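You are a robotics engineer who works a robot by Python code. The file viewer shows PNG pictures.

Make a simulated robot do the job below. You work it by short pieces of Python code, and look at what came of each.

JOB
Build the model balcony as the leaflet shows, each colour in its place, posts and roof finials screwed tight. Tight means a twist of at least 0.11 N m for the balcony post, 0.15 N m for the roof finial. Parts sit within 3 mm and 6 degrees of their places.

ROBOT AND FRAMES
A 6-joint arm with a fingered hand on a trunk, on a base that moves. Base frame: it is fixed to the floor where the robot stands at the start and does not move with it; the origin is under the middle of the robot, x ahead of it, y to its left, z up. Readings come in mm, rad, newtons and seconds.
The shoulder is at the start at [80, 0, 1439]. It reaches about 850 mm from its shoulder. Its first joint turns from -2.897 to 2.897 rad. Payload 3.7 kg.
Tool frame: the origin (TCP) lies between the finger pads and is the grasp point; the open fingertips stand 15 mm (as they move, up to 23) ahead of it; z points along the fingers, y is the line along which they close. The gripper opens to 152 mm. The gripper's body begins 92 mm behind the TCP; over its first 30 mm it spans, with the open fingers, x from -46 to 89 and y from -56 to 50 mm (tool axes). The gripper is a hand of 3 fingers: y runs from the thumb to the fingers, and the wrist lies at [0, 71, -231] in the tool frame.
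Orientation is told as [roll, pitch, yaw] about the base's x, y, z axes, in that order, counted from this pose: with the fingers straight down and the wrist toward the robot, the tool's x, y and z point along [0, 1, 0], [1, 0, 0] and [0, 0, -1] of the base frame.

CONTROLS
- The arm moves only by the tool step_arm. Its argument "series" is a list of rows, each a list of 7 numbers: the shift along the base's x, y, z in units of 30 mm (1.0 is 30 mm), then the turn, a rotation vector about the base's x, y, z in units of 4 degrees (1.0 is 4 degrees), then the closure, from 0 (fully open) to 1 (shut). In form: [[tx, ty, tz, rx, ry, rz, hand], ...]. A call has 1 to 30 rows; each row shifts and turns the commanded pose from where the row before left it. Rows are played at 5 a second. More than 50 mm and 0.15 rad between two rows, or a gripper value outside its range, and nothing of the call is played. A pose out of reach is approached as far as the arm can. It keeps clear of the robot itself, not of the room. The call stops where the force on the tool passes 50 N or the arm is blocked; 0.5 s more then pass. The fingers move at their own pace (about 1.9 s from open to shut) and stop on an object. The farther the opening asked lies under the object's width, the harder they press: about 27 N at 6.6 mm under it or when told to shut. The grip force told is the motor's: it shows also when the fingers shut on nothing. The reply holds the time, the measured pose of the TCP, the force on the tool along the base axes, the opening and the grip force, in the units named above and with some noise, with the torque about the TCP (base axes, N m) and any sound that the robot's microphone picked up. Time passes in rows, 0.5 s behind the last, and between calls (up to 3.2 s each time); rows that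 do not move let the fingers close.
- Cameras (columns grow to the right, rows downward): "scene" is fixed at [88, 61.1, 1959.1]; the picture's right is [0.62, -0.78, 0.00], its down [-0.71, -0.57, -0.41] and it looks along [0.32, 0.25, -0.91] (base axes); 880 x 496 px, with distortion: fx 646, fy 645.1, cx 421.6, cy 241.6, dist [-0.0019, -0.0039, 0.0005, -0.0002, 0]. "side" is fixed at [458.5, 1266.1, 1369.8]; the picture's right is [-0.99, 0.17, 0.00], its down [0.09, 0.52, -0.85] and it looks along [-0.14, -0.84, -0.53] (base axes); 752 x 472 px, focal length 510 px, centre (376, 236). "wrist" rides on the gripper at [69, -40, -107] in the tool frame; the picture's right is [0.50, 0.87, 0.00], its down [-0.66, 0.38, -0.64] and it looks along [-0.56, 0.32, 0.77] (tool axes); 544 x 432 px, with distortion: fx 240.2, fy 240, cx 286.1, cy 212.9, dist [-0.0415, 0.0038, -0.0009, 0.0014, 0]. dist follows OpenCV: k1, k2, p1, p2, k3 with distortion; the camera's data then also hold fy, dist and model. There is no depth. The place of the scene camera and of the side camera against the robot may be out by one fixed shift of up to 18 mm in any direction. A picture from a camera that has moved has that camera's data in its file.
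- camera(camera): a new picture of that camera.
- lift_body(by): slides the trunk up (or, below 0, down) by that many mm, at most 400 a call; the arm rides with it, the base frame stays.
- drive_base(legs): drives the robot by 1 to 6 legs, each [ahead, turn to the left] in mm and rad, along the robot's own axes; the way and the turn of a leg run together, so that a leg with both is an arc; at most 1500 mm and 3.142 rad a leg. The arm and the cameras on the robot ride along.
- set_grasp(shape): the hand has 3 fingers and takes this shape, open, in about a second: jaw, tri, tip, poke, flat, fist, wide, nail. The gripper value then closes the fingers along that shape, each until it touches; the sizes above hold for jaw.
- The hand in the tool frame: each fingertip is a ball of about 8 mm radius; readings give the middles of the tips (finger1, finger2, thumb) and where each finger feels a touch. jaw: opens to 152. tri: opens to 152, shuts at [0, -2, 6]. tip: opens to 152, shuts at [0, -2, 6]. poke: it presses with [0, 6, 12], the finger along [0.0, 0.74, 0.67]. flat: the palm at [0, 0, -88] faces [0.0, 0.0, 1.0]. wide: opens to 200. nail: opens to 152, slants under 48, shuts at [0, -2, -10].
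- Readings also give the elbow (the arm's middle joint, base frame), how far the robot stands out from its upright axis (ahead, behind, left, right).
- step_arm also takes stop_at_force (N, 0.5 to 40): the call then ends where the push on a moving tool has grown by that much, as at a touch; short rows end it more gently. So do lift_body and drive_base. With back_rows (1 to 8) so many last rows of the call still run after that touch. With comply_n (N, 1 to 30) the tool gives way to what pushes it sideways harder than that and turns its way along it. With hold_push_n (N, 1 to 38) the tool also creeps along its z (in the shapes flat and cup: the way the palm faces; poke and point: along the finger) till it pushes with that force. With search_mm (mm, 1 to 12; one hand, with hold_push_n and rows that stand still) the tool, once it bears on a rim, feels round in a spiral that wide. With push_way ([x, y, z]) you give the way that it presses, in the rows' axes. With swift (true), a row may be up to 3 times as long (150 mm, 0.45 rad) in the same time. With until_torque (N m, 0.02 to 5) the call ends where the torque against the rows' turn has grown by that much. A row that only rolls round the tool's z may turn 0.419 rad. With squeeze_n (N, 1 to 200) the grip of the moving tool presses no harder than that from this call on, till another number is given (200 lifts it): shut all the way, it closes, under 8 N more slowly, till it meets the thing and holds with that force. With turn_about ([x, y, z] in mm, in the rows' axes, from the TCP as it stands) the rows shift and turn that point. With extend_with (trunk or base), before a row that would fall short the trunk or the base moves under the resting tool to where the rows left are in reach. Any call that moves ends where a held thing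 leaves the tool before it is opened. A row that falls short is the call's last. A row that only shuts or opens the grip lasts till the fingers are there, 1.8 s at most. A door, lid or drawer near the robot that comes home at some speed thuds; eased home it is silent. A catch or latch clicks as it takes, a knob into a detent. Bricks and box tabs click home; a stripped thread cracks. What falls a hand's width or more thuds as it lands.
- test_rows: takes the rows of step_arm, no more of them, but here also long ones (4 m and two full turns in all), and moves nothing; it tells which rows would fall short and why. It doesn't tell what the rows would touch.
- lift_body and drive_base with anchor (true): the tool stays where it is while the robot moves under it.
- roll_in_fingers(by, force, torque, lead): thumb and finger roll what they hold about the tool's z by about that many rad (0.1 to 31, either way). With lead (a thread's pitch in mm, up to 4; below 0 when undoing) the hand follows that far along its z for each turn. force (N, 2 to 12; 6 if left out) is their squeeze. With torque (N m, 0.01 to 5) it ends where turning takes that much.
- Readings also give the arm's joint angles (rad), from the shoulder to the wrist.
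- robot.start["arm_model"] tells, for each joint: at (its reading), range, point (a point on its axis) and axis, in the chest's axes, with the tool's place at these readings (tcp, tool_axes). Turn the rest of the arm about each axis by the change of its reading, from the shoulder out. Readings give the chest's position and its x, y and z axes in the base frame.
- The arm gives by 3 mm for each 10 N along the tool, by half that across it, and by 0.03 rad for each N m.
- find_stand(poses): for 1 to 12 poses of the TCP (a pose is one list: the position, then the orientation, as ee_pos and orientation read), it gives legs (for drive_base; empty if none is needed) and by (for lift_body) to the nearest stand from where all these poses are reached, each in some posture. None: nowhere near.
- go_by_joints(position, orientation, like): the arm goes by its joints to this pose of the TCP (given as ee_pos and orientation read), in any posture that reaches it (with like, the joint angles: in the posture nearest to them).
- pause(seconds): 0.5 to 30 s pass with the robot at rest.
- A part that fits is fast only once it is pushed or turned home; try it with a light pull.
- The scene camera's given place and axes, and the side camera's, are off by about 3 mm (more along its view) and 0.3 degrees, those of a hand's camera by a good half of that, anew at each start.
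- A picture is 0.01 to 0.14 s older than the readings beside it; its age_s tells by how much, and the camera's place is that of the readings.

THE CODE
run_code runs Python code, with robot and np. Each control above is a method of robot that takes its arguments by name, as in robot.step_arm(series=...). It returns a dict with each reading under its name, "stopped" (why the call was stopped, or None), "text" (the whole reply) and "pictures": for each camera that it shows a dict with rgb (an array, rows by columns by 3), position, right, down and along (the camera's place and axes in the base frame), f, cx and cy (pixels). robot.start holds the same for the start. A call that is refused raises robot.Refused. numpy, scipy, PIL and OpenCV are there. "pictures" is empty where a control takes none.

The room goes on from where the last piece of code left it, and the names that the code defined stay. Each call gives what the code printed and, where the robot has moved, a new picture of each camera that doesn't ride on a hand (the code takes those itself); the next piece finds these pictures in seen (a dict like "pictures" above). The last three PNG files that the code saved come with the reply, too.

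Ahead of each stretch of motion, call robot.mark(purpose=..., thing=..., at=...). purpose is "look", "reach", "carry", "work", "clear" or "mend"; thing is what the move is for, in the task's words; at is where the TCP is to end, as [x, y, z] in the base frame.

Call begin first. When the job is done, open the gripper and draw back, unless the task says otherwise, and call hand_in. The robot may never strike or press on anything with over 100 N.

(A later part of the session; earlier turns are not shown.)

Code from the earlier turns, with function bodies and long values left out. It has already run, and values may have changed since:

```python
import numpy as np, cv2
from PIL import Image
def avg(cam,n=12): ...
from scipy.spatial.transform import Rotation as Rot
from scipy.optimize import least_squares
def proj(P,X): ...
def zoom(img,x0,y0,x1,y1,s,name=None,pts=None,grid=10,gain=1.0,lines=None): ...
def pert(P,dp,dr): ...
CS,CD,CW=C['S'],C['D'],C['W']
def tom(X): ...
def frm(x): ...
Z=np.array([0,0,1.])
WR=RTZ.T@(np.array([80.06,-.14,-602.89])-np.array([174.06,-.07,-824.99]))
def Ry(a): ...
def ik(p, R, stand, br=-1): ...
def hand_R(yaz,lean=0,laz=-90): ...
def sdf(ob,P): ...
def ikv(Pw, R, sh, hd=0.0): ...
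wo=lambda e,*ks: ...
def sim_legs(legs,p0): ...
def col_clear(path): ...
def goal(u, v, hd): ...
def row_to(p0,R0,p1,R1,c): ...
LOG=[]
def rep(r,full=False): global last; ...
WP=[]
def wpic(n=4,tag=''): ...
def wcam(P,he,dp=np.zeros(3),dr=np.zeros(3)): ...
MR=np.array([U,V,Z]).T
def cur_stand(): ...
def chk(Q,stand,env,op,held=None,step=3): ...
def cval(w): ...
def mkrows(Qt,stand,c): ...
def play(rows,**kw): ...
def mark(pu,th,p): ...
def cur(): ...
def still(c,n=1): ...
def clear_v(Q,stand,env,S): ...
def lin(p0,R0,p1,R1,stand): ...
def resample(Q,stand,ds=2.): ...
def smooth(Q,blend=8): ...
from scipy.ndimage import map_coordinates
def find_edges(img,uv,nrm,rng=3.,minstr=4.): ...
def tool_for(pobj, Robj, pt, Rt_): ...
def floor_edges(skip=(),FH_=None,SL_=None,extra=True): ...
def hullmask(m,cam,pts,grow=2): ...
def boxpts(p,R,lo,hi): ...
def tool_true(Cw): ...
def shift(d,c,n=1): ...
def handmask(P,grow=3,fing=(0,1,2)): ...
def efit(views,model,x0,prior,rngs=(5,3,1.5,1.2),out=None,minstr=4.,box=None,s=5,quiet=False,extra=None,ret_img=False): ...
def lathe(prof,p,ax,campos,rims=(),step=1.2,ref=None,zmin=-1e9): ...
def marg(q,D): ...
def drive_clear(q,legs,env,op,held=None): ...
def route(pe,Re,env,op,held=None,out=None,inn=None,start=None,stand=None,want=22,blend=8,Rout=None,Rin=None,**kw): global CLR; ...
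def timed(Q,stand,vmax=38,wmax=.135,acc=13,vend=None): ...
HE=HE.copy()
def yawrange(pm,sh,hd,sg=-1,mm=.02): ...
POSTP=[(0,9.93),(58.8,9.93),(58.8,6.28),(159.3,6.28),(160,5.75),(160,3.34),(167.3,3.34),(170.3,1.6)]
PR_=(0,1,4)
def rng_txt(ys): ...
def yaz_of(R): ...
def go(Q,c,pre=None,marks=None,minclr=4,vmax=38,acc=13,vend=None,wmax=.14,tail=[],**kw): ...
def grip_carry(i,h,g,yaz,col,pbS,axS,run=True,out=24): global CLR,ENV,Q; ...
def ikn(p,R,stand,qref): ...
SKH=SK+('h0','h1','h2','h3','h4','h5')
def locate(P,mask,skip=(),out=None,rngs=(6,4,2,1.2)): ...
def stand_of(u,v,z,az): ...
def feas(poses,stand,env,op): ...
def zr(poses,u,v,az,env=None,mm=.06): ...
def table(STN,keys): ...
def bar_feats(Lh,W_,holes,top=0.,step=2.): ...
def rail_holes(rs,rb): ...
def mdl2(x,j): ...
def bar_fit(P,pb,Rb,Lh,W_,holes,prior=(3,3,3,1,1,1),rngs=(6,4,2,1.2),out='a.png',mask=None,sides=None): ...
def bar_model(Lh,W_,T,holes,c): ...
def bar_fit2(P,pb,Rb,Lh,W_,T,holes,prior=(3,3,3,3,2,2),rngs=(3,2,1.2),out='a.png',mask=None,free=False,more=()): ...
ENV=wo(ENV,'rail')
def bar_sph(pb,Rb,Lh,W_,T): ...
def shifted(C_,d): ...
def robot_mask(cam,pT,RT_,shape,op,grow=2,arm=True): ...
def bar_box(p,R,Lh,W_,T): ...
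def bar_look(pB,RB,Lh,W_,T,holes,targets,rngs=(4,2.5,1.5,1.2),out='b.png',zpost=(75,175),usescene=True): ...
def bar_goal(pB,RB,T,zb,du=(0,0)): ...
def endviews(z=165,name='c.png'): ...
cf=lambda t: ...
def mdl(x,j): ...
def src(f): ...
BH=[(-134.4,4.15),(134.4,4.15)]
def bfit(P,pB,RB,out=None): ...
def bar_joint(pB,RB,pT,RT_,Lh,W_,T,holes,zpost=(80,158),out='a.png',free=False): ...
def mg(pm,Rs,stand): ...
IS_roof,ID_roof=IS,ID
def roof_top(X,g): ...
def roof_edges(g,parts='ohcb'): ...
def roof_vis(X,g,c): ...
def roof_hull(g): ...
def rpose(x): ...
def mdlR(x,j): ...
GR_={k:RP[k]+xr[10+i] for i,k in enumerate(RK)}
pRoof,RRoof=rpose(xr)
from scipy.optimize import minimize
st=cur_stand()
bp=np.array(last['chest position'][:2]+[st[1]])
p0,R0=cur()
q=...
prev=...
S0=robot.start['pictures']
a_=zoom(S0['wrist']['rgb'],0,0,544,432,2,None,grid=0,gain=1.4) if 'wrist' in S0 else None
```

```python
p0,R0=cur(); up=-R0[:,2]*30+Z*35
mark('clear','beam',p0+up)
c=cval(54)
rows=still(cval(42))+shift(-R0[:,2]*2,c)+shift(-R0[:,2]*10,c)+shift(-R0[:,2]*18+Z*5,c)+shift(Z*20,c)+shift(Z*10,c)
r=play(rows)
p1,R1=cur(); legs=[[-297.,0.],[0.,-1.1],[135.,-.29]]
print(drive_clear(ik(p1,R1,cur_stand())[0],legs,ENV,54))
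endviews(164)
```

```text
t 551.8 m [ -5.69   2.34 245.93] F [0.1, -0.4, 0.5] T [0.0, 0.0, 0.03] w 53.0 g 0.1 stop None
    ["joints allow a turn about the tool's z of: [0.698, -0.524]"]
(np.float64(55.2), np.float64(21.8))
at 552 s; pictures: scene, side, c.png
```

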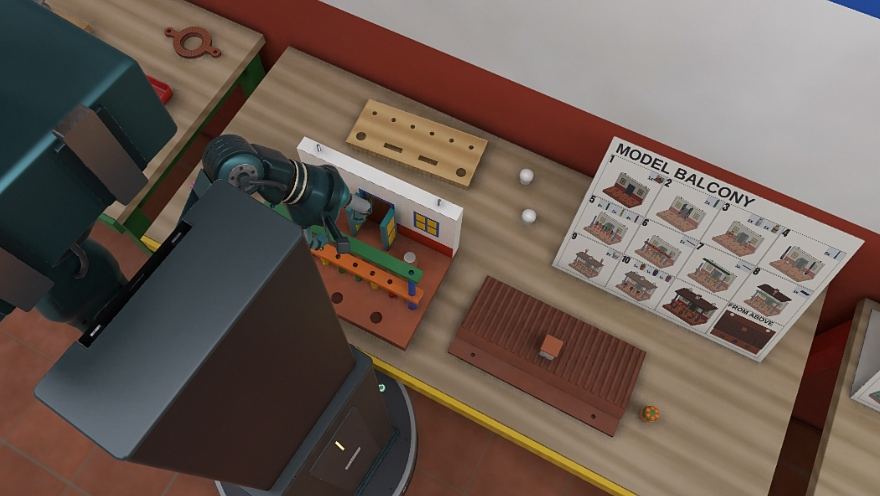

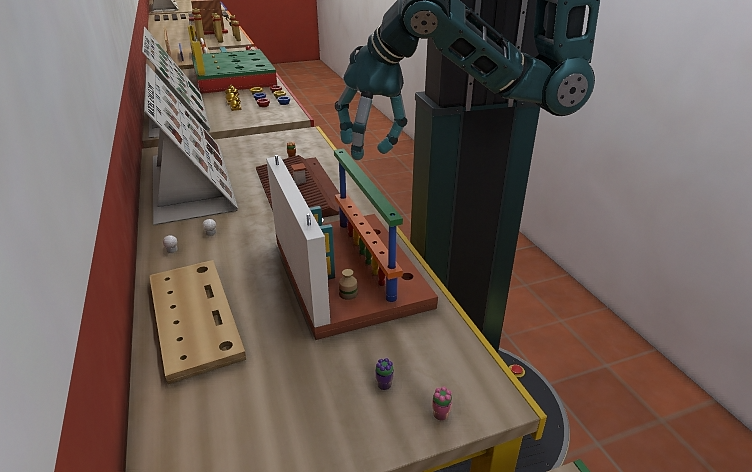

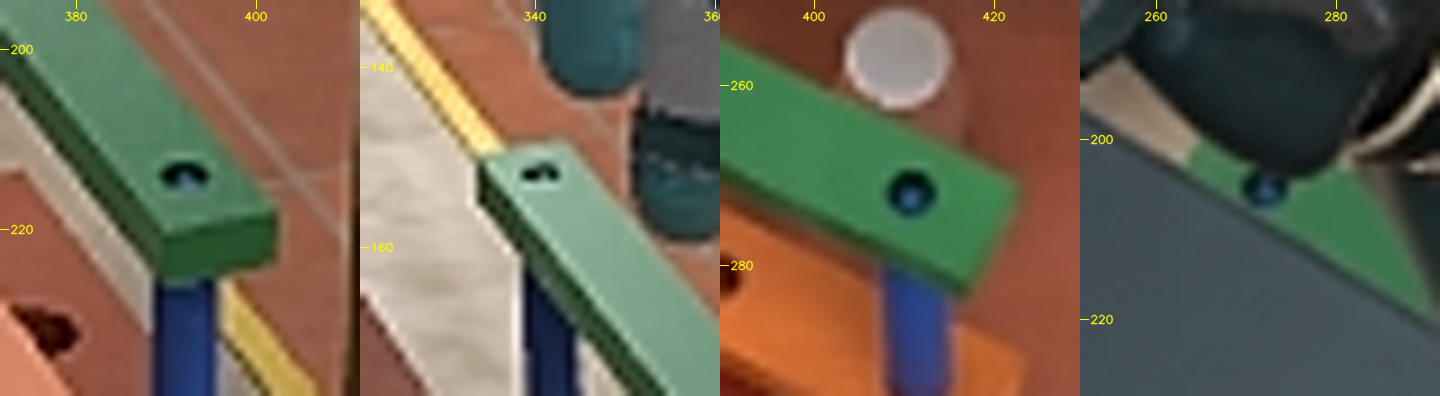

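```python
IS_pre=avg('scene',16); ID_pre=avg('side',16); PWS=wpic(8,'over beam')
zoom(PWS['rgb'],0,0,544,432,2,'a.png',grid=50)
ims=[]
for I_,C_ in ((ID_pre,CD),(IS_pre,CS)):
    for u in (-119.2,119.2):
        c=proj(C_,frm([u,132.3,180]))[0].astype(int); ims.append(zoom(I_['rgb'],c[0]-18,c[1]-18,c[0]+18,c[1]+18,12,None,grid=10,pts=proj(C_,frm([[u,132.3,190],[u,132.3,170.4]]))))
Image.fromarray(np.hstack(ims)).save('b.png')
print(POSTP,PR_); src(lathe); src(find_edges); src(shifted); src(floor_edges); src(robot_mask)
```

```text
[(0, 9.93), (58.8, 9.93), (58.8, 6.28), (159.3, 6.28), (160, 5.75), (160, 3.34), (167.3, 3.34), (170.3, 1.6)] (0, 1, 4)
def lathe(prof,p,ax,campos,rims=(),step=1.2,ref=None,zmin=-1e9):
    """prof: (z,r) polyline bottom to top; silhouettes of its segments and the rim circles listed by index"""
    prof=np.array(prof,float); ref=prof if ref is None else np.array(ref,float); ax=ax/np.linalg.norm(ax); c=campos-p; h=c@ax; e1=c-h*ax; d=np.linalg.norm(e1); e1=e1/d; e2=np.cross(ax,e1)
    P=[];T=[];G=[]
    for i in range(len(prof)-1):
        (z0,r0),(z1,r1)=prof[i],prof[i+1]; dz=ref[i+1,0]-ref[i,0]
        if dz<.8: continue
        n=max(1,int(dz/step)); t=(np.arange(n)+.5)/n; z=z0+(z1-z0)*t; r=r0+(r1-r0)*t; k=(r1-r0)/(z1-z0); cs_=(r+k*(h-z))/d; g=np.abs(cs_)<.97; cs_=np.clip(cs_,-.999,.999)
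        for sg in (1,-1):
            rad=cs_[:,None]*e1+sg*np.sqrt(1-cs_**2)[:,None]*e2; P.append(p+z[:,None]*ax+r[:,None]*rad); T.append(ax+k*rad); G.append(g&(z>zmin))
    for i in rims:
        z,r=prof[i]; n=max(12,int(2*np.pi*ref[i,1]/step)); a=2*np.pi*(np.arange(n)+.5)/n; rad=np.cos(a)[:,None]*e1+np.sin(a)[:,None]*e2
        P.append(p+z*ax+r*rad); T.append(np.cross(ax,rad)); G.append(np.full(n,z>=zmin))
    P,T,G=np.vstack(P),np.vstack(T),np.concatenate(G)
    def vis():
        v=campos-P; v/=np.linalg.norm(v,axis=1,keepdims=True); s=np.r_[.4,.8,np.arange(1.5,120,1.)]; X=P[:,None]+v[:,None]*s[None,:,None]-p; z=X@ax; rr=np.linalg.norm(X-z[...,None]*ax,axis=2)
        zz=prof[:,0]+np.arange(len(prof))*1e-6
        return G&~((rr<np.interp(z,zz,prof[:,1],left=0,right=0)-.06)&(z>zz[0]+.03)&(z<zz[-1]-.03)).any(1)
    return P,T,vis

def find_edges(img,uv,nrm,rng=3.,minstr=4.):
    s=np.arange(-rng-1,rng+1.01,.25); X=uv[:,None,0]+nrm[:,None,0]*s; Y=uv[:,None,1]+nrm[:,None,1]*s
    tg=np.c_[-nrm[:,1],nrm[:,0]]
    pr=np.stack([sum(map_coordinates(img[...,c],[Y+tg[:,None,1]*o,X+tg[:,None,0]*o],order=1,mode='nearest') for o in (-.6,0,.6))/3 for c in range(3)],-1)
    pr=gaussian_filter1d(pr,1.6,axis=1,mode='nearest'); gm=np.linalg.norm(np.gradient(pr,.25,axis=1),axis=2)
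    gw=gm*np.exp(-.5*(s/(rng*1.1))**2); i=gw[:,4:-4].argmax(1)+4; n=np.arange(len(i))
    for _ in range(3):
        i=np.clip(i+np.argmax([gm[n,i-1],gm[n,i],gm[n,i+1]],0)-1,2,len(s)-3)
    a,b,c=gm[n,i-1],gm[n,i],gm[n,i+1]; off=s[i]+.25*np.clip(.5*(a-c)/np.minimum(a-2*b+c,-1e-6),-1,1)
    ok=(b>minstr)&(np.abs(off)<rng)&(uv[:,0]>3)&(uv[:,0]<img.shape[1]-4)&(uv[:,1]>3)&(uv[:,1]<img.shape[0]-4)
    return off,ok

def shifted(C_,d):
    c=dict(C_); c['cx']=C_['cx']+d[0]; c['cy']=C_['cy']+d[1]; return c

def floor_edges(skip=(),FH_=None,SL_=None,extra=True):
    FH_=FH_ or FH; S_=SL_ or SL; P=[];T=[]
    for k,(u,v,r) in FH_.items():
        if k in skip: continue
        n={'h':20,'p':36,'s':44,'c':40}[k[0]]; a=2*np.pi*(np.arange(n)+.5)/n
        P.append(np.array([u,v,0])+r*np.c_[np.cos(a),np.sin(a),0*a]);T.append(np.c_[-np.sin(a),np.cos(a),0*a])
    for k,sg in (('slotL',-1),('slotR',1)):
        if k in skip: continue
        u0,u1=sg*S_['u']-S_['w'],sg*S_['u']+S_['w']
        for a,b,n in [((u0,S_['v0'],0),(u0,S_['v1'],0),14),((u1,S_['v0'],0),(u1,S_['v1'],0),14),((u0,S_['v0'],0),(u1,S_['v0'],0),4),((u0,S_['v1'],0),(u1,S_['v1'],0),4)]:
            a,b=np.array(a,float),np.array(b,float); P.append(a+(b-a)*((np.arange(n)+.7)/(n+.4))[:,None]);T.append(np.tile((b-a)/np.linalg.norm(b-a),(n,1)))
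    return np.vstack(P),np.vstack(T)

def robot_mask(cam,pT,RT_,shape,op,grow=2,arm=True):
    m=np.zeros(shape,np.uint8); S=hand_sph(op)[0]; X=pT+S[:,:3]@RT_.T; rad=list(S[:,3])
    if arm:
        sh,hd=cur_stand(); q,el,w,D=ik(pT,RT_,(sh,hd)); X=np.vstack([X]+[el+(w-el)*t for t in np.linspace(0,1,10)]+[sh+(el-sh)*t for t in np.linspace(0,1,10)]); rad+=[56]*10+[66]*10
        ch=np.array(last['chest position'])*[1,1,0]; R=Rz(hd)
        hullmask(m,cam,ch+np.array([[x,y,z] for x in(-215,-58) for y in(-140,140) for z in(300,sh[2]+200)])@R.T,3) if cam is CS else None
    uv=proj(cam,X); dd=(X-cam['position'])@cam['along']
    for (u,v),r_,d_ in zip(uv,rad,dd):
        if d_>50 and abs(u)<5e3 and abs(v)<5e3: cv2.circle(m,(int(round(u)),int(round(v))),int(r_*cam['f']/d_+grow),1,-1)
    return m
at 552 s; pictures: a.png, b.png
```

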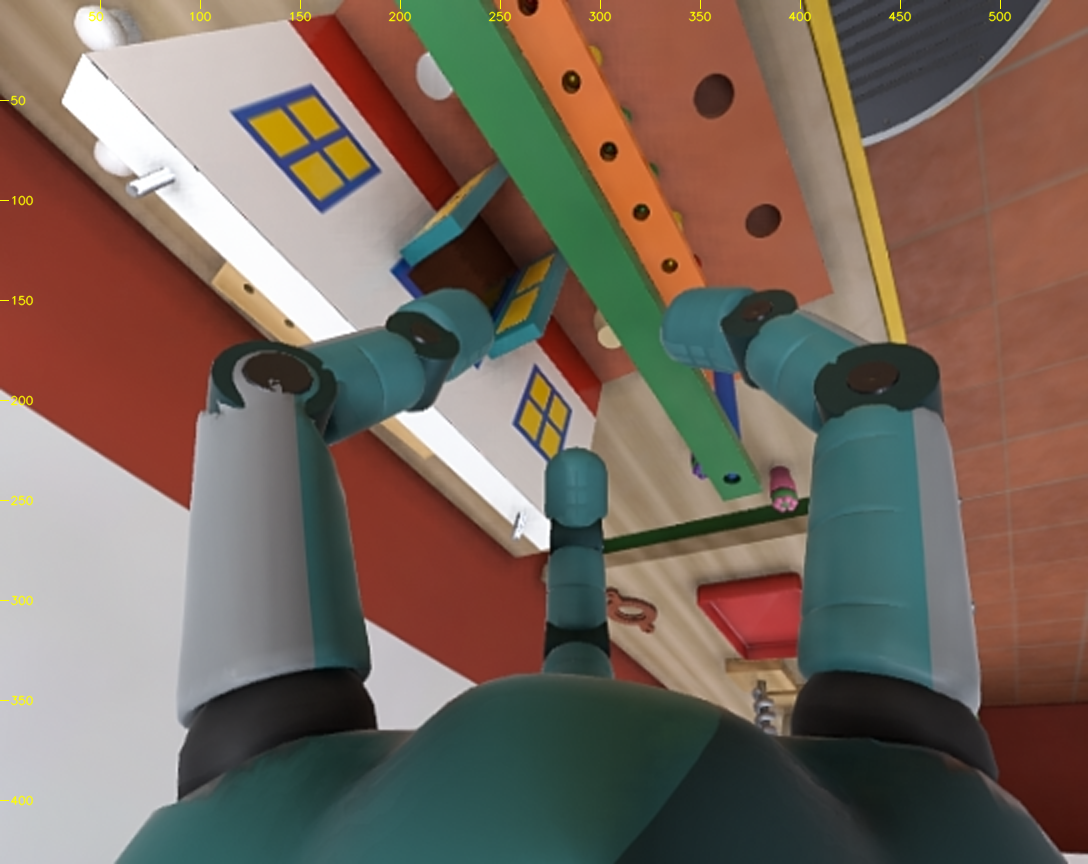

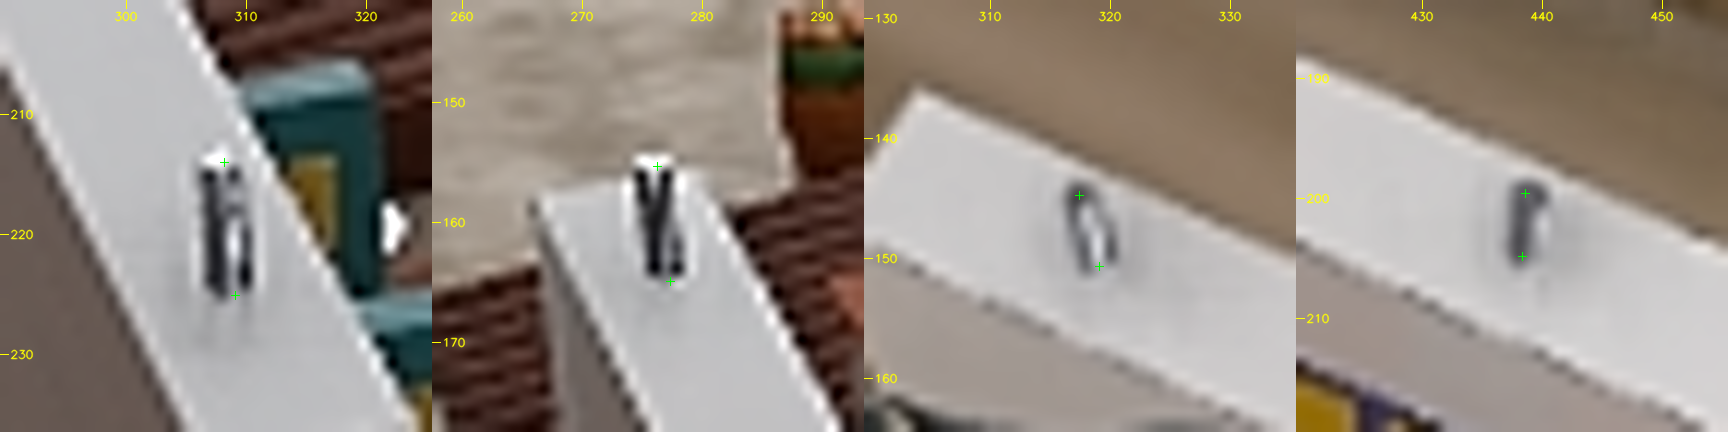

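```python
WK=['uL','uR','v0','v1','zt','su0','su1','sv0','sv1','sz','sr']
WP0=dict(uL=-159.,uR=159.,v0=119.3,v1=146.2,zt=170.4,su0=-119.2,su1=119.2,sv0=132.7,sv1=132.7,sz=190.,sr=3.)
def segp(a,b,n):
    a,b=np.array(a,float),np.array(b,float); t=((np.arange(n)+.5)/n*.94+.03)[:,None]; return a+(b-a)*t,np.tile((b-a)/np.linalg.norm(b-a),(n,1))
def wall_edges(g,cm):
    S=[segp((g['uL'],g[k],g['zt']),(g['uR'],g[k],g['zt']),50) for k in('v0','v1')]+[segp((g[k],g['v0'],g['zt']),(g[k],g['v1'],g['zt']),10) for k in('uL','uR')]
    vis=[np.ones(len(s[0]),bool) for s in S]
    for ku,su in(('uL',-1),('uR',1)):
        for kv,sv in(('v0',-1),('v1',1)):
            S.append(segp((g[ku],g[kv],40),(g[ku],g[kv],g['zt']),16)); vis.append(np.full(16,((cm[0]-WP0[ku])*su>0)|((cm[1]-WP0[kv])*sv>0)))
    return np.vstack([s[0] for s in S]),np.vstack([s[1] for s in S]),np.concatenate(vis)
def stud_edges(g,cm):
    L_=[lathe([(g['zt']+1,g['sr']),(g['sz'],g['sr'])],np.array([g['su%d'%i],g['sv%d'%i],0]),Z,cm,(1,),1.5,ref=[(171,3),(190,3)]) for i in(0,1)]
    X=np.vstack([l[0] for l in L_]); return X,np.vstack([l[1] for l in L_])
cW=wcam(PWS,HE); hW=handmask(PWS,3); pTw,RTw=tool_true(cW)
mS=robot_mask(CS,pTw,RTw,IS_pre['rgb'].shape[:2],54); mD=robot_mask(CD,pTw,RTw,ID_pre['rgb'].shape[:2],54)
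Pm,Tm=floor_edges(SKH); hF=hW.copy(); hullmask(hF,cW,frm(boxpts(np.array([0,0,165.]),np.eye(3),-np.array([152,11,6.]),np.array([152,11,6.]))),3)
viewsW=[(IS_pre['f32'],mS),(ID_pre['f32'],mD),(PWS['f32'],hW),(PWS['f32'],hF)]
def mdlW(x,j):
    g={k:WP0[k]+x[6+i] for i,k in enumerate(WK)}; cam=(CS,CD,pert(cW,x[:3],x[3:6]/1000))[min(j,2)]
    if j==3: return frm(Pm),Tm@MR.T,cam
    cm=tom((CS,CD,cW)[j]['position']); X,T_,v=wall_edges(g,cm); X2,T2=stud_edges(g,cm)
    X3,T3,v3=bar_model(151.1,21.3,11.4,BH,cm-[0,0,171.4]); X3=X3+[x[17],x[18],171.4]
    return frm(np.vstack([X,X2,X3])),np.vstack([T_,T2,T3])@MR.T,cam,lambda:np.r_[v,np.ones(len(X2),bool),v3]
xw=efit(viewsW,mdlW,np.zeros(19),[2]*3+[4]*3+[1]*5+[1]*4+[1,.3,.5,.5],(4,2.5,1.5,1.2),'a.png',3.)
GW={k:WP0[k]+xw[6+i] for i,k in enumerate(WK)}; print({k:round(float(v),2) for k,v in GW.items()})
im=Image.open('a.png'); im.resize((1780,int(im.size[1]*1780/im.size[0]))).save('a.png')
# side camera alone: lateral place of the studs by their dark bodies
for u in(-119.2,119.2):
    vs=np.arange(126,140.01,.1); pr=[]
    for v in vs:
        uv=proj(CD,frm(np.c_[np.full(20,u),np.full(20,v),np.linspace(173,186,20)])); pr.append(map_coordinates(ID_pre['f32'].mean(2),[uv[:,1],uv[:,0]],order=3).mean())
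    g_=np.gradient(np.array(pr)); print(u,vs[g_[:55].argmin()],vs[85+g_[85:].argmax()],(vs[g_[:55].argmin()]+vs[85+g_[85:].argmax()])/2)
```

```text
efit n 1103 med 0.13 inl 0.91 x [-2.02 -0.71 -0.87 -3.46  0.73 -1.41 -0.03  0.14  0.09  0.3   0.71 -1.44  0.32  0.13 -0.53 -0.68 -0.96 -0.18  0.93] sd [0.14 0.24 0.1  0.69 0.45 0.44 0.21 0.07 0.05 0.05 0.08 0.2  0.08 0.16 0.12 0.13 0.04 0.08 0.04]
{'uL': -159.03, 'uR': 159.14, 'v0': 119.39, 'v1': 146.5, 'zt': 171.11, 'su0': -120.64, 'su1': 119.52, 'sv0': 132.83, 'sv1': 132.17, 'sz': 189.32, 'sr': 2.04}
-119.2 129.4999999999998 135.69999999999945 132.59999999999962
119.2 129.99999999999977 135.79999999999944 132.8999999999996
at 552 s; pictures: a.png
```

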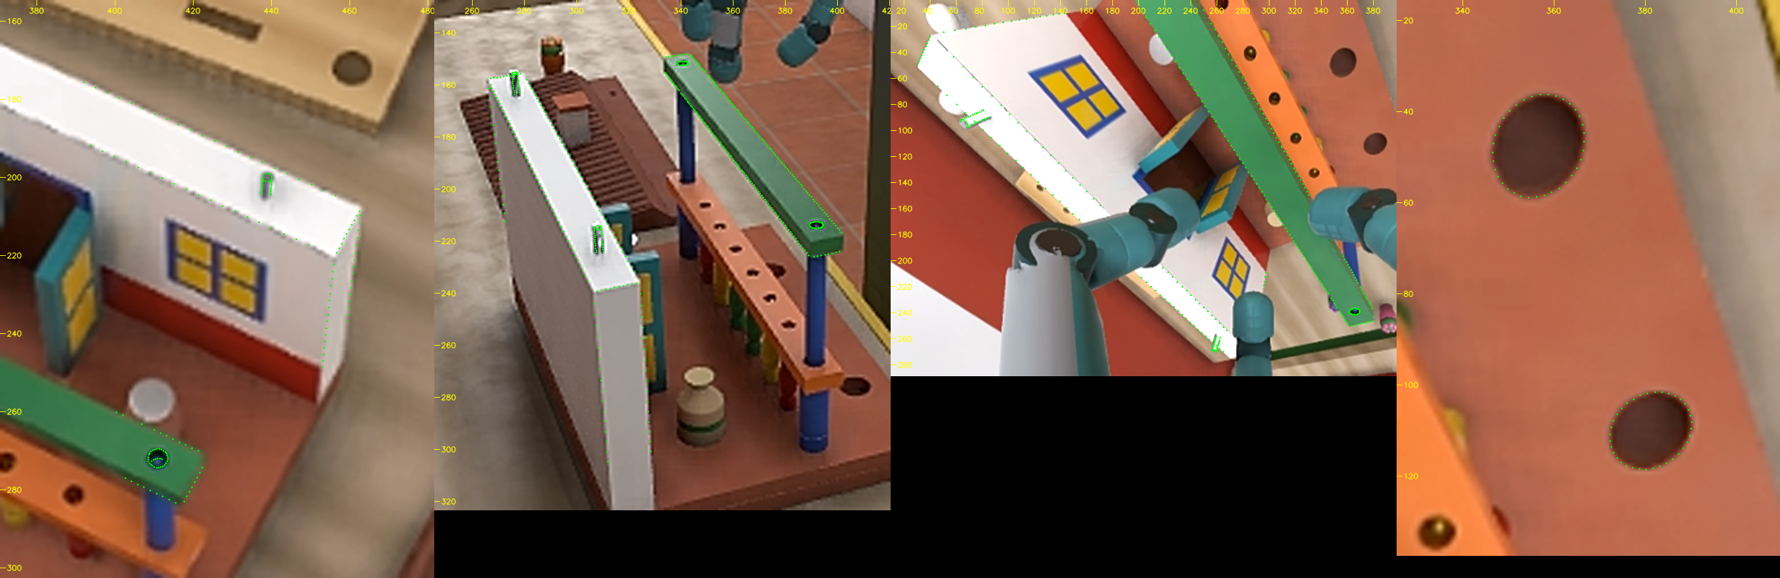

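```python
mark('reach','roof',frm([398,36,20]))
r=rep(robot.drive_base(legs=legs))
st=cur_stand(); p0,R0=cur(); print(r['robot x, y, heading'],'shoulder',tom(st[0]),np.degrees(st[1])+78.524,'tcp',tom(p0),yaz_of(R0))
P=wpic(4,'after drive R'); zoom(P['rgb'],0,0,544,432,2,'a.png',grid=50)
```

```text
t 558.1 m [ 508.73 -129.27  246.03] F [-0.2, -1.4, 0.2] T [0.0, -0.01, 0.02] w 53.0 g 0.0 stop None
[230.0, 180.1, 0.289] shoulder [230.28 -84.66 683.62] 94.98176688536633 tcp [ 509.6  -128.89  244.12] 127.13763316316793
at 558 s; pictures: scene, side, a.png
```

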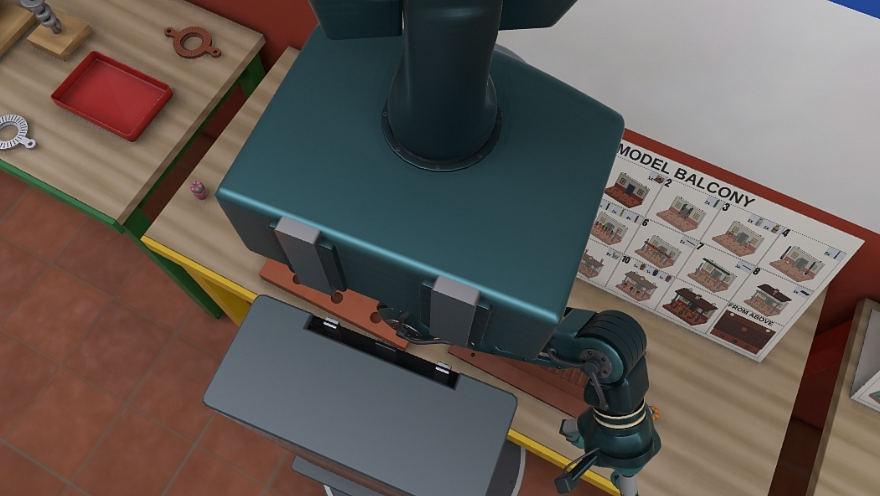

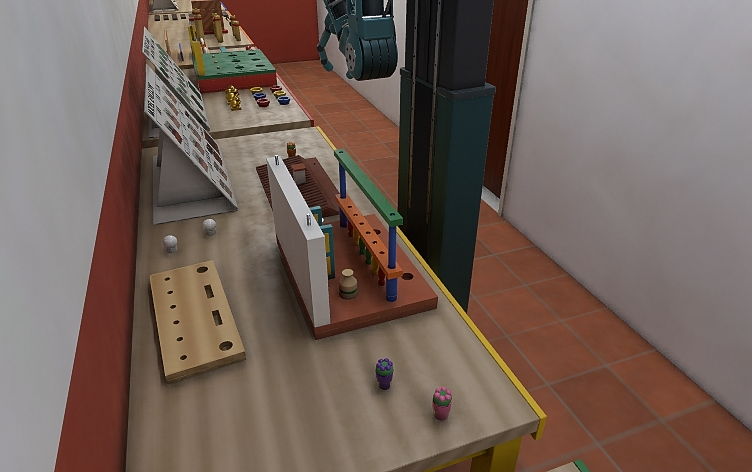

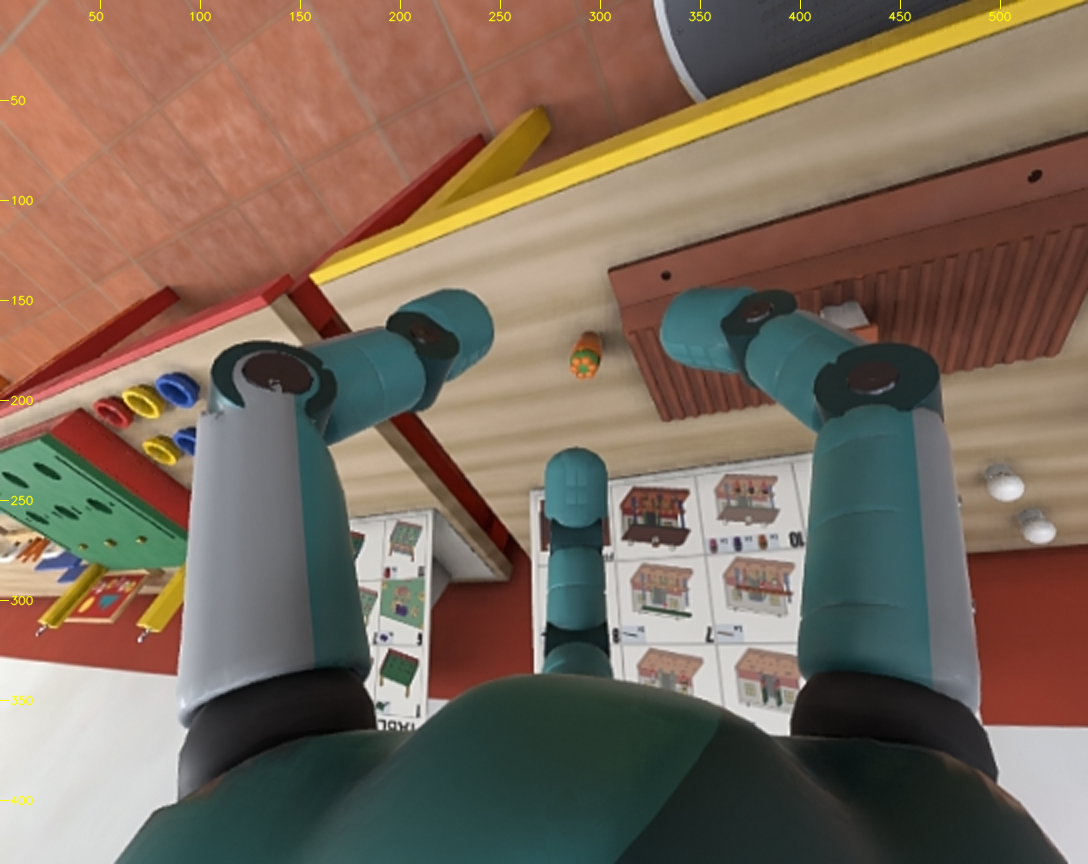

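```python
def roof_cam(P,pR,RR,out=None,parts='ohcb',rngs=(8,5,3,2,1.2),prior=(6,6,6,5,5,8)):
    cam0=wcam(P,HE); X,T_,tag=roof_edges(GR_,parts); v=roof_vis(X,GR_,RR.T@(cam0['position']-pR)); X,T_=pR+X[v]@RR.T,T_[v]@RR.T
    x=efit([(P['f32'],handmask(P,3))],lambda x,j:(X,T_,pert(cam0,x[:3],x[3:6]/1000)),np.zeros(6),prior,rngs,out,3.)
    return pert(cam0,x[:3],x[3:6]/1000)
cc=roof_cam(P,pRoof,RRoof,'a.png'); pT,RT_=tool_true(cc); print('located',tom(pT),'off',MR.T@(pT-p0),np.degrees(Rot.from_matrix(MR.T@RT_@R0.T@MR).as_rotvec()))
for pm in ([396,36,20],[396,36,80],[396,36,140],[396,50,200],[396,70,250],[360,110,260],[300,150,260],[230,160,260],[150,140,260],[80,110,260],[0,65,255],[0,65,219]):
    print(pm,rng_txt(yawrange(pm,*st,mm=.08)))
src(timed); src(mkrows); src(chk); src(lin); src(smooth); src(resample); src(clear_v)
```

```text
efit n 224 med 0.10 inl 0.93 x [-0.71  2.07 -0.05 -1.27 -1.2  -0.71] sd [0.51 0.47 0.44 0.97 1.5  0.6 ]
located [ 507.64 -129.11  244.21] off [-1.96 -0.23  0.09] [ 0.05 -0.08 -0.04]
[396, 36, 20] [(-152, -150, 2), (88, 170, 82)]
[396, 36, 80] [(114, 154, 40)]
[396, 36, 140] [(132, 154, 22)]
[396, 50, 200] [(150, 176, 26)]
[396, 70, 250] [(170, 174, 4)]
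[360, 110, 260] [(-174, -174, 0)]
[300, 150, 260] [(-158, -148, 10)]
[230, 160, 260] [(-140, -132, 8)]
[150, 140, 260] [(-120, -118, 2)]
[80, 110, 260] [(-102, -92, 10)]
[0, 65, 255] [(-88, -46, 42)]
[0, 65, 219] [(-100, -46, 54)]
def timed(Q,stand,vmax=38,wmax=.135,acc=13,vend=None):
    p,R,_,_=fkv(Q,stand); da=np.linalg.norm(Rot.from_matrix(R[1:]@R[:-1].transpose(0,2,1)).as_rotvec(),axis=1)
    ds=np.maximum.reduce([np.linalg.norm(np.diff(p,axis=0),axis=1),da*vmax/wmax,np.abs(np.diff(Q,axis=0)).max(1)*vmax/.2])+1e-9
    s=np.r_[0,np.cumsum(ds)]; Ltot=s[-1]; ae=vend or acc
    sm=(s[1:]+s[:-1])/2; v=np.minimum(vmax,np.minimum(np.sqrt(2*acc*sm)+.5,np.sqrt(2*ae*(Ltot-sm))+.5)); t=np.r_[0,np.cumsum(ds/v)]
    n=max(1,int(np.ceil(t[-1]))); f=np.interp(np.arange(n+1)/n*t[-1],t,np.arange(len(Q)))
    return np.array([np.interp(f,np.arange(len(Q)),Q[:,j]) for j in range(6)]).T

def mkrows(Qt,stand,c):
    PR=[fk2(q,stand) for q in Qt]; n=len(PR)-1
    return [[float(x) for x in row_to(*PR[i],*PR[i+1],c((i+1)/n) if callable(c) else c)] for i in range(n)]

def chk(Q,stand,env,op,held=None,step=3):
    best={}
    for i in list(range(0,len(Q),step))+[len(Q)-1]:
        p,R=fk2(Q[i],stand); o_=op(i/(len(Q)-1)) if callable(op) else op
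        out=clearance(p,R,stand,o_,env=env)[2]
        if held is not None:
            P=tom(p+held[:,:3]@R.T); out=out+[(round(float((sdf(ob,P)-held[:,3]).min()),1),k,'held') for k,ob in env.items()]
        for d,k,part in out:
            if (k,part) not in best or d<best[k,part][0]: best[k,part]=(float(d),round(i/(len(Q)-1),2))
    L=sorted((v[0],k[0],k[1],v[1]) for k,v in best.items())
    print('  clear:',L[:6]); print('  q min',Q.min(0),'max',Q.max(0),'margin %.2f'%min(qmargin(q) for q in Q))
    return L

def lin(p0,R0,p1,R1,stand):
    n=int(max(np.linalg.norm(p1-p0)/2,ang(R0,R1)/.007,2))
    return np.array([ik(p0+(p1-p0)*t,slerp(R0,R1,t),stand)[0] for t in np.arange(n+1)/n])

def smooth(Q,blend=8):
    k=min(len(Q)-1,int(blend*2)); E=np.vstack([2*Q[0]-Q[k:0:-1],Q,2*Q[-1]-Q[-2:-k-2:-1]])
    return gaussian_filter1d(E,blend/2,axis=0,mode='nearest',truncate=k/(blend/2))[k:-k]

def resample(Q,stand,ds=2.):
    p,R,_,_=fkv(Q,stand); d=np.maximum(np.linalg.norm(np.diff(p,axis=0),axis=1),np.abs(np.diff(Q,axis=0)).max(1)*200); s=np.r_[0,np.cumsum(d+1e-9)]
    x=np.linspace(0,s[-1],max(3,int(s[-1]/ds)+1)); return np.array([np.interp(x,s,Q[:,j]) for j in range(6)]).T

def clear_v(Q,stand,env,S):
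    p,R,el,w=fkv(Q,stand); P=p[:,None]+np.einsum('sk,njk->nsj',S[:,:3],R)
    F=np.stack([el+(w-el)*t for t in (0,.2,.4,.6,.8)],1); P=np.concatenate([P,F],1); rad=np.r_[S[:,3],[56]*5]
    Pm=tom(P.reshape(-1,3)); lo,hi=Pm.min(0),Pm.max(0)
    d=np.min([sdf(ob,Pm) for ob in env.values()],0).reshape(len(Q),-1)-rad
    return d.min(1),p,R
at 558 s; pictures: a.png
```

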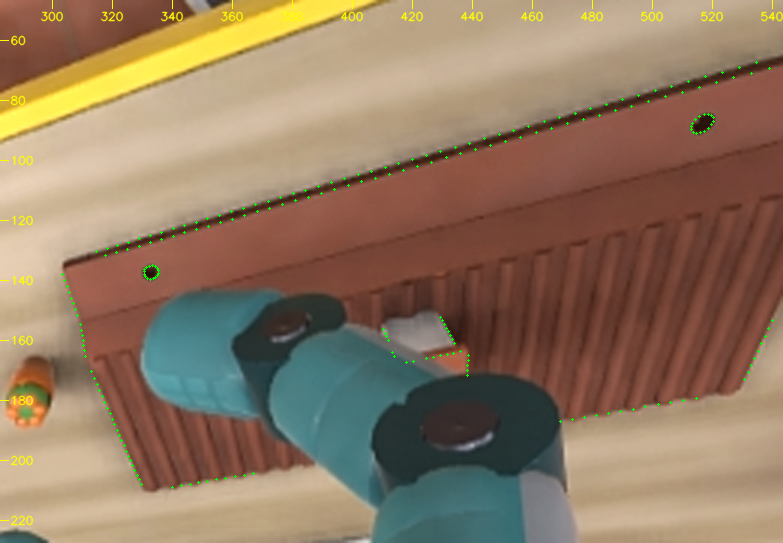

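```python
from scipy.interpolate import BSpline
g=GR_; ZG=48.3   # TCP height over the roof's underside
RX=np.array([[x,y,3.] for x in np.linspace(-g['Lh']+3,g['Lh']-3,17) for y in np.linspace(-g['e']+3,g['b']-3,10)]+[[x,-g['r'],g['h']] for x in np.linspace(-g['Lh']+3,g['Lh']-3,9)])
# roof pose in the tool frame for the planned grip
Rq=hand_R(-60); offg=2.8   # TCP set toward the finger pair
e_l=np.array([np.cos(np.radians(0.)),np.sin(np.radians(0.)),0])  # lone finger lies toward +U when placed
pq=frm(np.array([0,132.8-g['c'],171.1+ZG])-e_l*offg)
pRt=Rq.T@(frm([0,132.8,171.1])-pq); RRt=Rq.T@MR
pG,RG=tool_for(pRoof,RRoof,pRt,RRt); print('grip',tom(pG),yaz_of(RG))
def roof_held(pRt,RRt): return np.c_[pRt+RX@RRt.T,np.full(len(RX),3.)]
ENVr=wo(ENV,'roof','chim','table','floor','rack','pink','purple','D0','D1','Can','Canlid','Sack','Sacktop',*['Sp%d'%i for i in range(6)])
def bsp(C,n):
    k=3; t=np.r_[[0]*k,np.linspace(0,1,len(C)-k+1),[1]*k]; return BSpline(t,C,k)(np.linspace(0,1,n))
def hR(y): 
    a=np.radians(y); c,s_=np.cos(a),np.sin(a); o=0*a; return MR@np.stack([np.stack([-s_,c,o],1),np.stack([c,s_,o],1),np.stack([o,o,o-1],1)],1)
assert np.allclose(hR(np.array([37.]))[0],hand_R(37))
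def roof_path(A,B,held,x0=None,n=50,want=14):
    def ctrl(x): return np.vstack([A,A+[0,0,x[0],0],x[1:17].reshape(4,4),B+[x[17],x[18],x[19],x[20]],B])
    def ev(x,n=n):
        S=bsp(ctrl(x),n); p=frm(S[:,:3]); R=hR(S[:,3]); q,el,D=ikv(p+R@WR,R,*st); m=np.where(q[:,5]<0,marg(q,D),-1)
        X=tom((p[:,None]+np.einsum('sk,njk->nsj',held[:,:3],R)).reshape(-1,3)); cl=(np.min([sdf(ob,X) for ob in ENVr.values()],0).reshape(n,-1)-3).min(1); return S,q,m,cl
    def res(x):
        S,q,m,cl=ev(x); d=np.diff(S*[1,1,1,2.],axis=0); dq=np.diff(q,axis=0)*120; wc=np.minimum(want,cl[-1]+np.arange(n)[::-1]*1.5)
        return np.r_[d.ravel()*.25,dq.ravel()*.25,np.diff(d,axis=0).ravel()*2,np.maximum(0,.11-m)*400,np.maximum(0,wc-cl)*3,(x[0]-35)*.2]
    if x0 is None: x0=np.r_[35,405,45,130,140,390,100,240,172,270,180,262,212,120,140,262,252,40,25,8,-18]
    s_=least_squares(res,x0,x_scale=10,max_nfev=40); S,q,m,cl=ev(s_.x,240); print('  min margin %.2f clear %.1f length %.0f'%(m.min(),cl[:-15].min(),np.linalg.norm(np.diff(S[:,:3],axis=0),axis=1).sum()))
    return s_.x,S,q,m,cl
A=np.r_[tom(pG),yaz_of(RG)]; B=np.r_[tom(pq)+[0,0,30],300.]
xP,S,q,m,cl=roof_path(A,B,roof_held(pRt,RRt))
for i in list(range(0,240,16))+[239]: print(S[i].round(),q[i],round(m[i],2),round(cl[i]))
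print(B,rng_txt(yawrange(B[:3],*st,mm=.03)))
```

```text
grip [398.74  36.17  20.51] 119.25152307932663
  min margin 0.11 clear 13.3 length 576
[399.  36.  21. 119.] [ 0.72 -0.17  1.52 -0.63 -1.67 -1.1 ] 0.34 25
[396.  40.  53. 122.] [ 0.69 -0.2   1.68 -0.65 -1.75 -1.2 ] 0.26 27
[389.  51.  84. 131.] [ 0.62 -0.23  1.82 -0.68 -1.79 -1.33] 0.21 31
[378.  65. 114. 142.] [ 0.53 -0.25  1.95 -0.7  -1.81 -1.49] 0.2 33
[365.  80. 143. 155.] [ 0.43 -0.26  2.08 -0.72 -1.81 -1.66] 0.17 22
[348.  96. 170. 168.] [ 0.33 -0.27  2.18 -0.72 -1.81 -1.82] 0.14 14
[327. 111. 195. 181.] [ 0.22 -0.26  2.28 -0.71 -1.81 -1.97] 0.14 14
[299. 125. 216. 193.] [ 0.09 -0.25  2.35 -0.71 -1.84 -2.09] 0.17 14
[267. 136. 234. 205.] [-0.05 -0.22  2.4  -0.7  -1.86 -2.18] 0.14 20
[232. 143. 246. 216.] [-0.2  -0.2   2.44 -0.69 -1.88 -2.25] 0.13 22
[193. 144. 253. 229.] [-0.36 -0.18  2.45 -0.67 -1.88 -2.31] 0.11 15
[153. 139. 255. 241.] [-0.52 -0.18  2.46 -0.64 -1.86 -2.36] 0.11 17
[113. 127. 255. 255.] [-0.67 -0.17  2.45 -0.6  -1.82 -2.41] 0.11 17
[ 73. 109. 254. 270.] [-0.82 -0.17  2.45 -0.54 -1.77 -2.48] 0.12 16
[ 34.  87. 253. 285.] [-0.96 -0.15  2.42 -0.47 -1.71 -2.57] 0.14 14
[ -3.  65. 249. 300.] [-1.06 -0.12  2.38 -0.39 -1.66 -2.67] 0.18 11
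[ -2.8   64.93 249.4  300.  ] [(-94, -44, 50)]
at 558 s; pictures: none, as the robot has not moved
```

```python
OFF=pT-p0
pH=pG+Z*38-OFF
seq=[(p0,R0),(pH,RG),(pG-OFF,RG)]+[(frm(S[i,:3])-OFF,hand_R(S[i,3])) for i in np.linspace(8,239,26).astype(int)]+[(pq-OFF,Rq)]
t=robot.test_rows(series=[[float(x) for x in row_to(*seq[i],*seq[i+1],1.)] for i in range(len(seq)-1)])['text']; print(t.split('\n')[:3])
ENV['roof']=('b',(395.6,39.4,-15),(166,89,12.5),np.radians(-.75)); ENV['chim']=('b',(395.9,36.2,16),(15.8,15.8,19.5),np.radians(-.75))
if t.startswith('every row is in reach'):
    Q=route(pH,RG,ENV,54,inn=-Z*25,want=18)
    r=go(Q,cval(54))
    p0,R0=cur(); P=wpic(6,'over chimney'); cc=roof_cam(P,pRoof,RRoof,'a.png'); pT,RT_=tool_true(cc); print('located',tom(pT),yaz_of(RT_),'off',MR.T@(pT-p0),np.degrees(Rot.from_matrix(MR.T@RT_@R0.T@MR).as_rotvec()))
    zoom(P['rgb'],0,0,544,432,2,'b.png',grid=50,gain=1.2)
```

```text
['every row is in reach', 'fingertips at the last pose, as now bent (base frame): [[414.0, 423.0, 1002.0], [373.0, 469.0, 1002.0], [434.0, 482.0, 1002.0]]']
   cost 35   cost 35   cost 35
  clear: [(12.5, 'chim', 'fing', 1.0), (45.2, 'roof', 'fing', 1.0), (68.7, 'table', 'fing', 1.0), (123.6, 'Beam', 'upper', 0.0), (130.8, 'PRt', 'upper', 0.0), (132.1, 'leaf0', 'fing', 1.0)]
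  q min [ 0.73 -0.31  1.69 -0.74 -1.87 -2.3 ] max [ 1.61 -0.19  2.4  -0.56 -1.56 -1.2 ] margin 0.14
  length 283 top 244
10 rows: every row is in reach
t 560.5 m [401.64  34.82  59.23] F [0.5, -0.4, -0.1] T [-0.04, -0.02, 0.03] w 53.0 g 0.1 stop None
    ["joints allow a turn about the tool's z of: [0.349, -1.571]"]
  efit n 166 med 0.22 inl 0.82 x [-0.45  0.12  0.82  0.6   4.78 -2.4 ] sd [0.14 0.1  0.07 0.39 0.76 0.47]
located [400.74  34.84  59.9 ] 119.38448022264153 off [-0.2  -1.    0.43] [-0.26  0.09 -0.14]
at 560 s; pictures: scene, side, a.png, b.png
```

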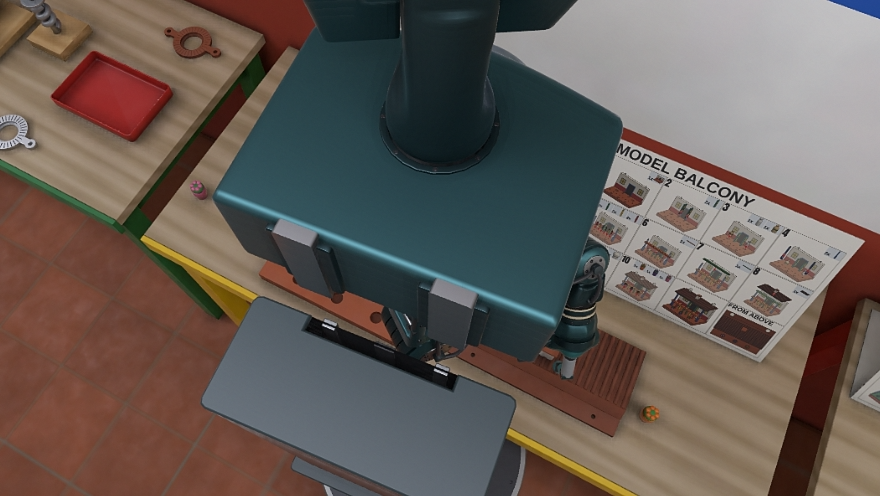

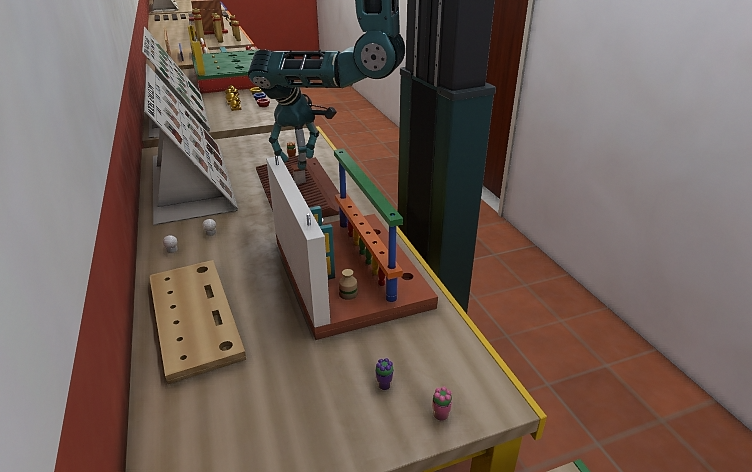

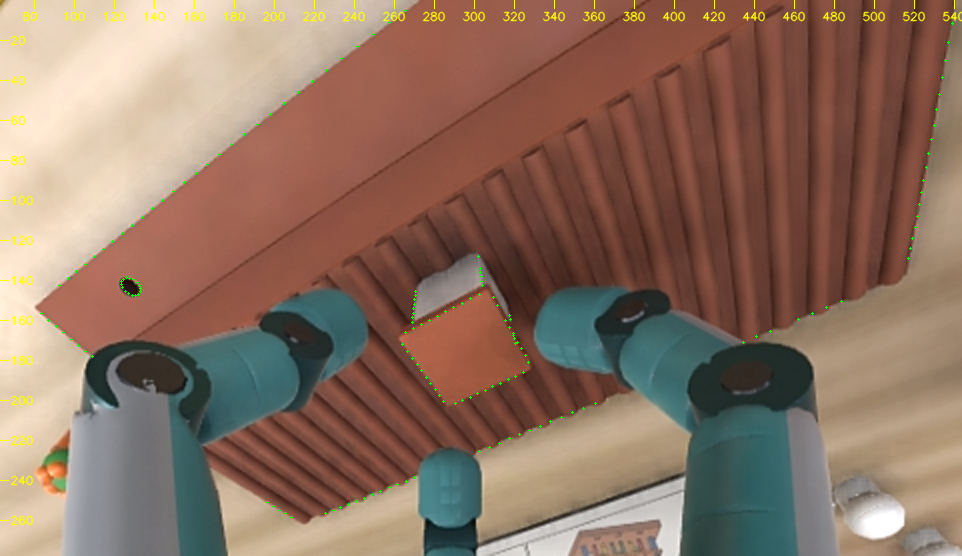

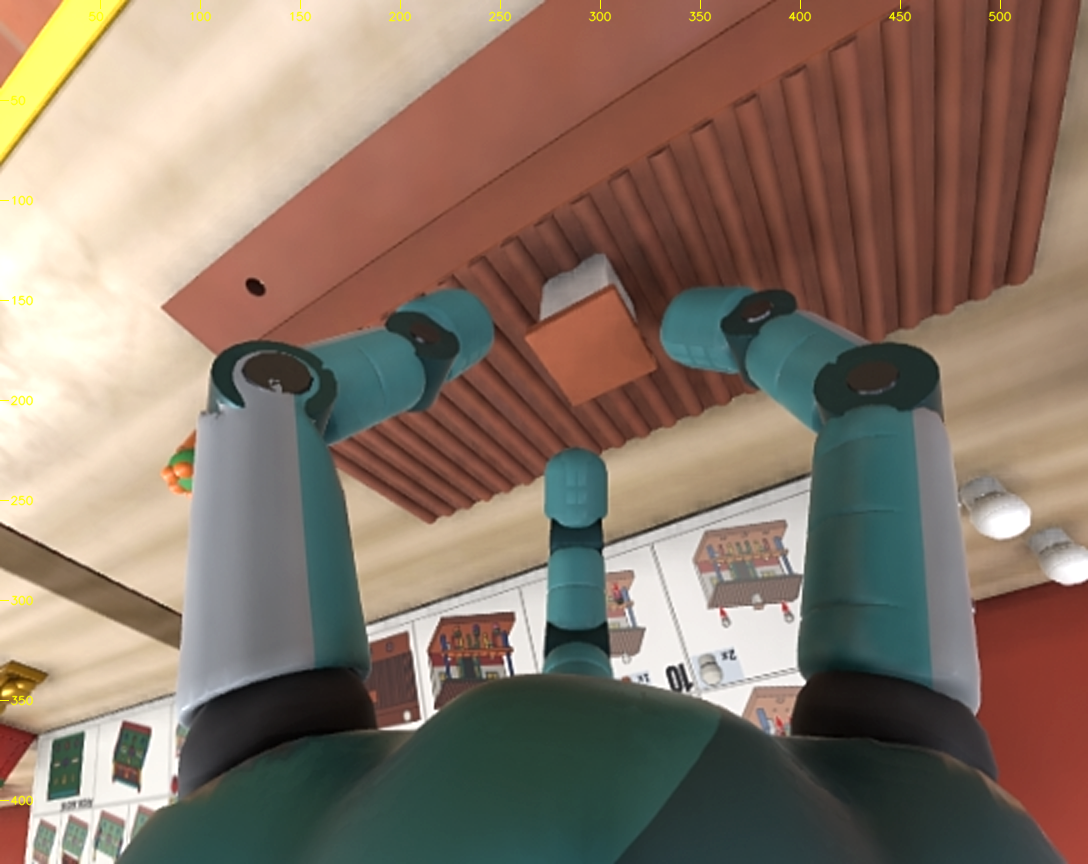

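```python
P_over=P; c=cval(54); d=pG-pT; dl=d*[1,1,0]
rows=[list((dl*a+Z*d[2]*b)/30)+[0,0,0,c] for a,b in ((.6,.15),(.4,.35),(0,.35),(0,.15))]
r=play([[float(x) for x in r_] for r_ in rows])
P=wpic(4); cc=roof_cam(P,pRoof,RRoof,'a.png',rngs=(4,3,2,1.2)); pT,RT_=tool_true(cc); print('located',tom(pT),yaz_of(RT_),'goal',tom(pG))
if np.linalg.norm(pT-pG)<2.5 and not r['stopped']:
    r=play(shift((pG-pT)*[1,1,0],cval(44))+still(1.,3),squeeze_n=22); print(r['fingertips'])
    P=wpic(4); zoom(P['rgb'],120,40,460,300,4,'b.png',grid=50,gain=1.3)
```

```text
t 561.6 m [397.68  37.97  20.43] F [-0.2, 0.4, 0.2] T [0.02, 0.01, 0.0] w 53.0 g 0.0 stop None
    ["joints allow a turn about the tool's z of: [0.873, -1.571]"]
  efit n 131 med 0.16 inl 0.80 x [-1.07  0.32  0.83  0.7   3.31  0.91] sd [0.11 0.08 0.08 0.5  0.69 0.46]
located [398.23  37.    20.22] 118.98597219720645 goal [398.74  36.17  20.51]
t 563.5 m [398.92  38.02  19.23] F [0.3, 1.9, 0.1] T [0.0, 0.02, 0.0] w 31.6 g 15.4 stop None
    ['mean force: [-0.27, -0.1, -0.07]', 'touch: [[13.4, 8.6, 3.1], [-16.9, 8.3, 3.6], [-3.0, -15.2, 4.7]]', "joints allow a turn about the tool's z of: [0.873, -1.571]"]
[[18.2, 11.2, 3.5], [-19.6, 10.9, 3.8], [0.2, -19.2, 4.8]]
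at 564 s; pictures: scene, side, a.png, b.png
```

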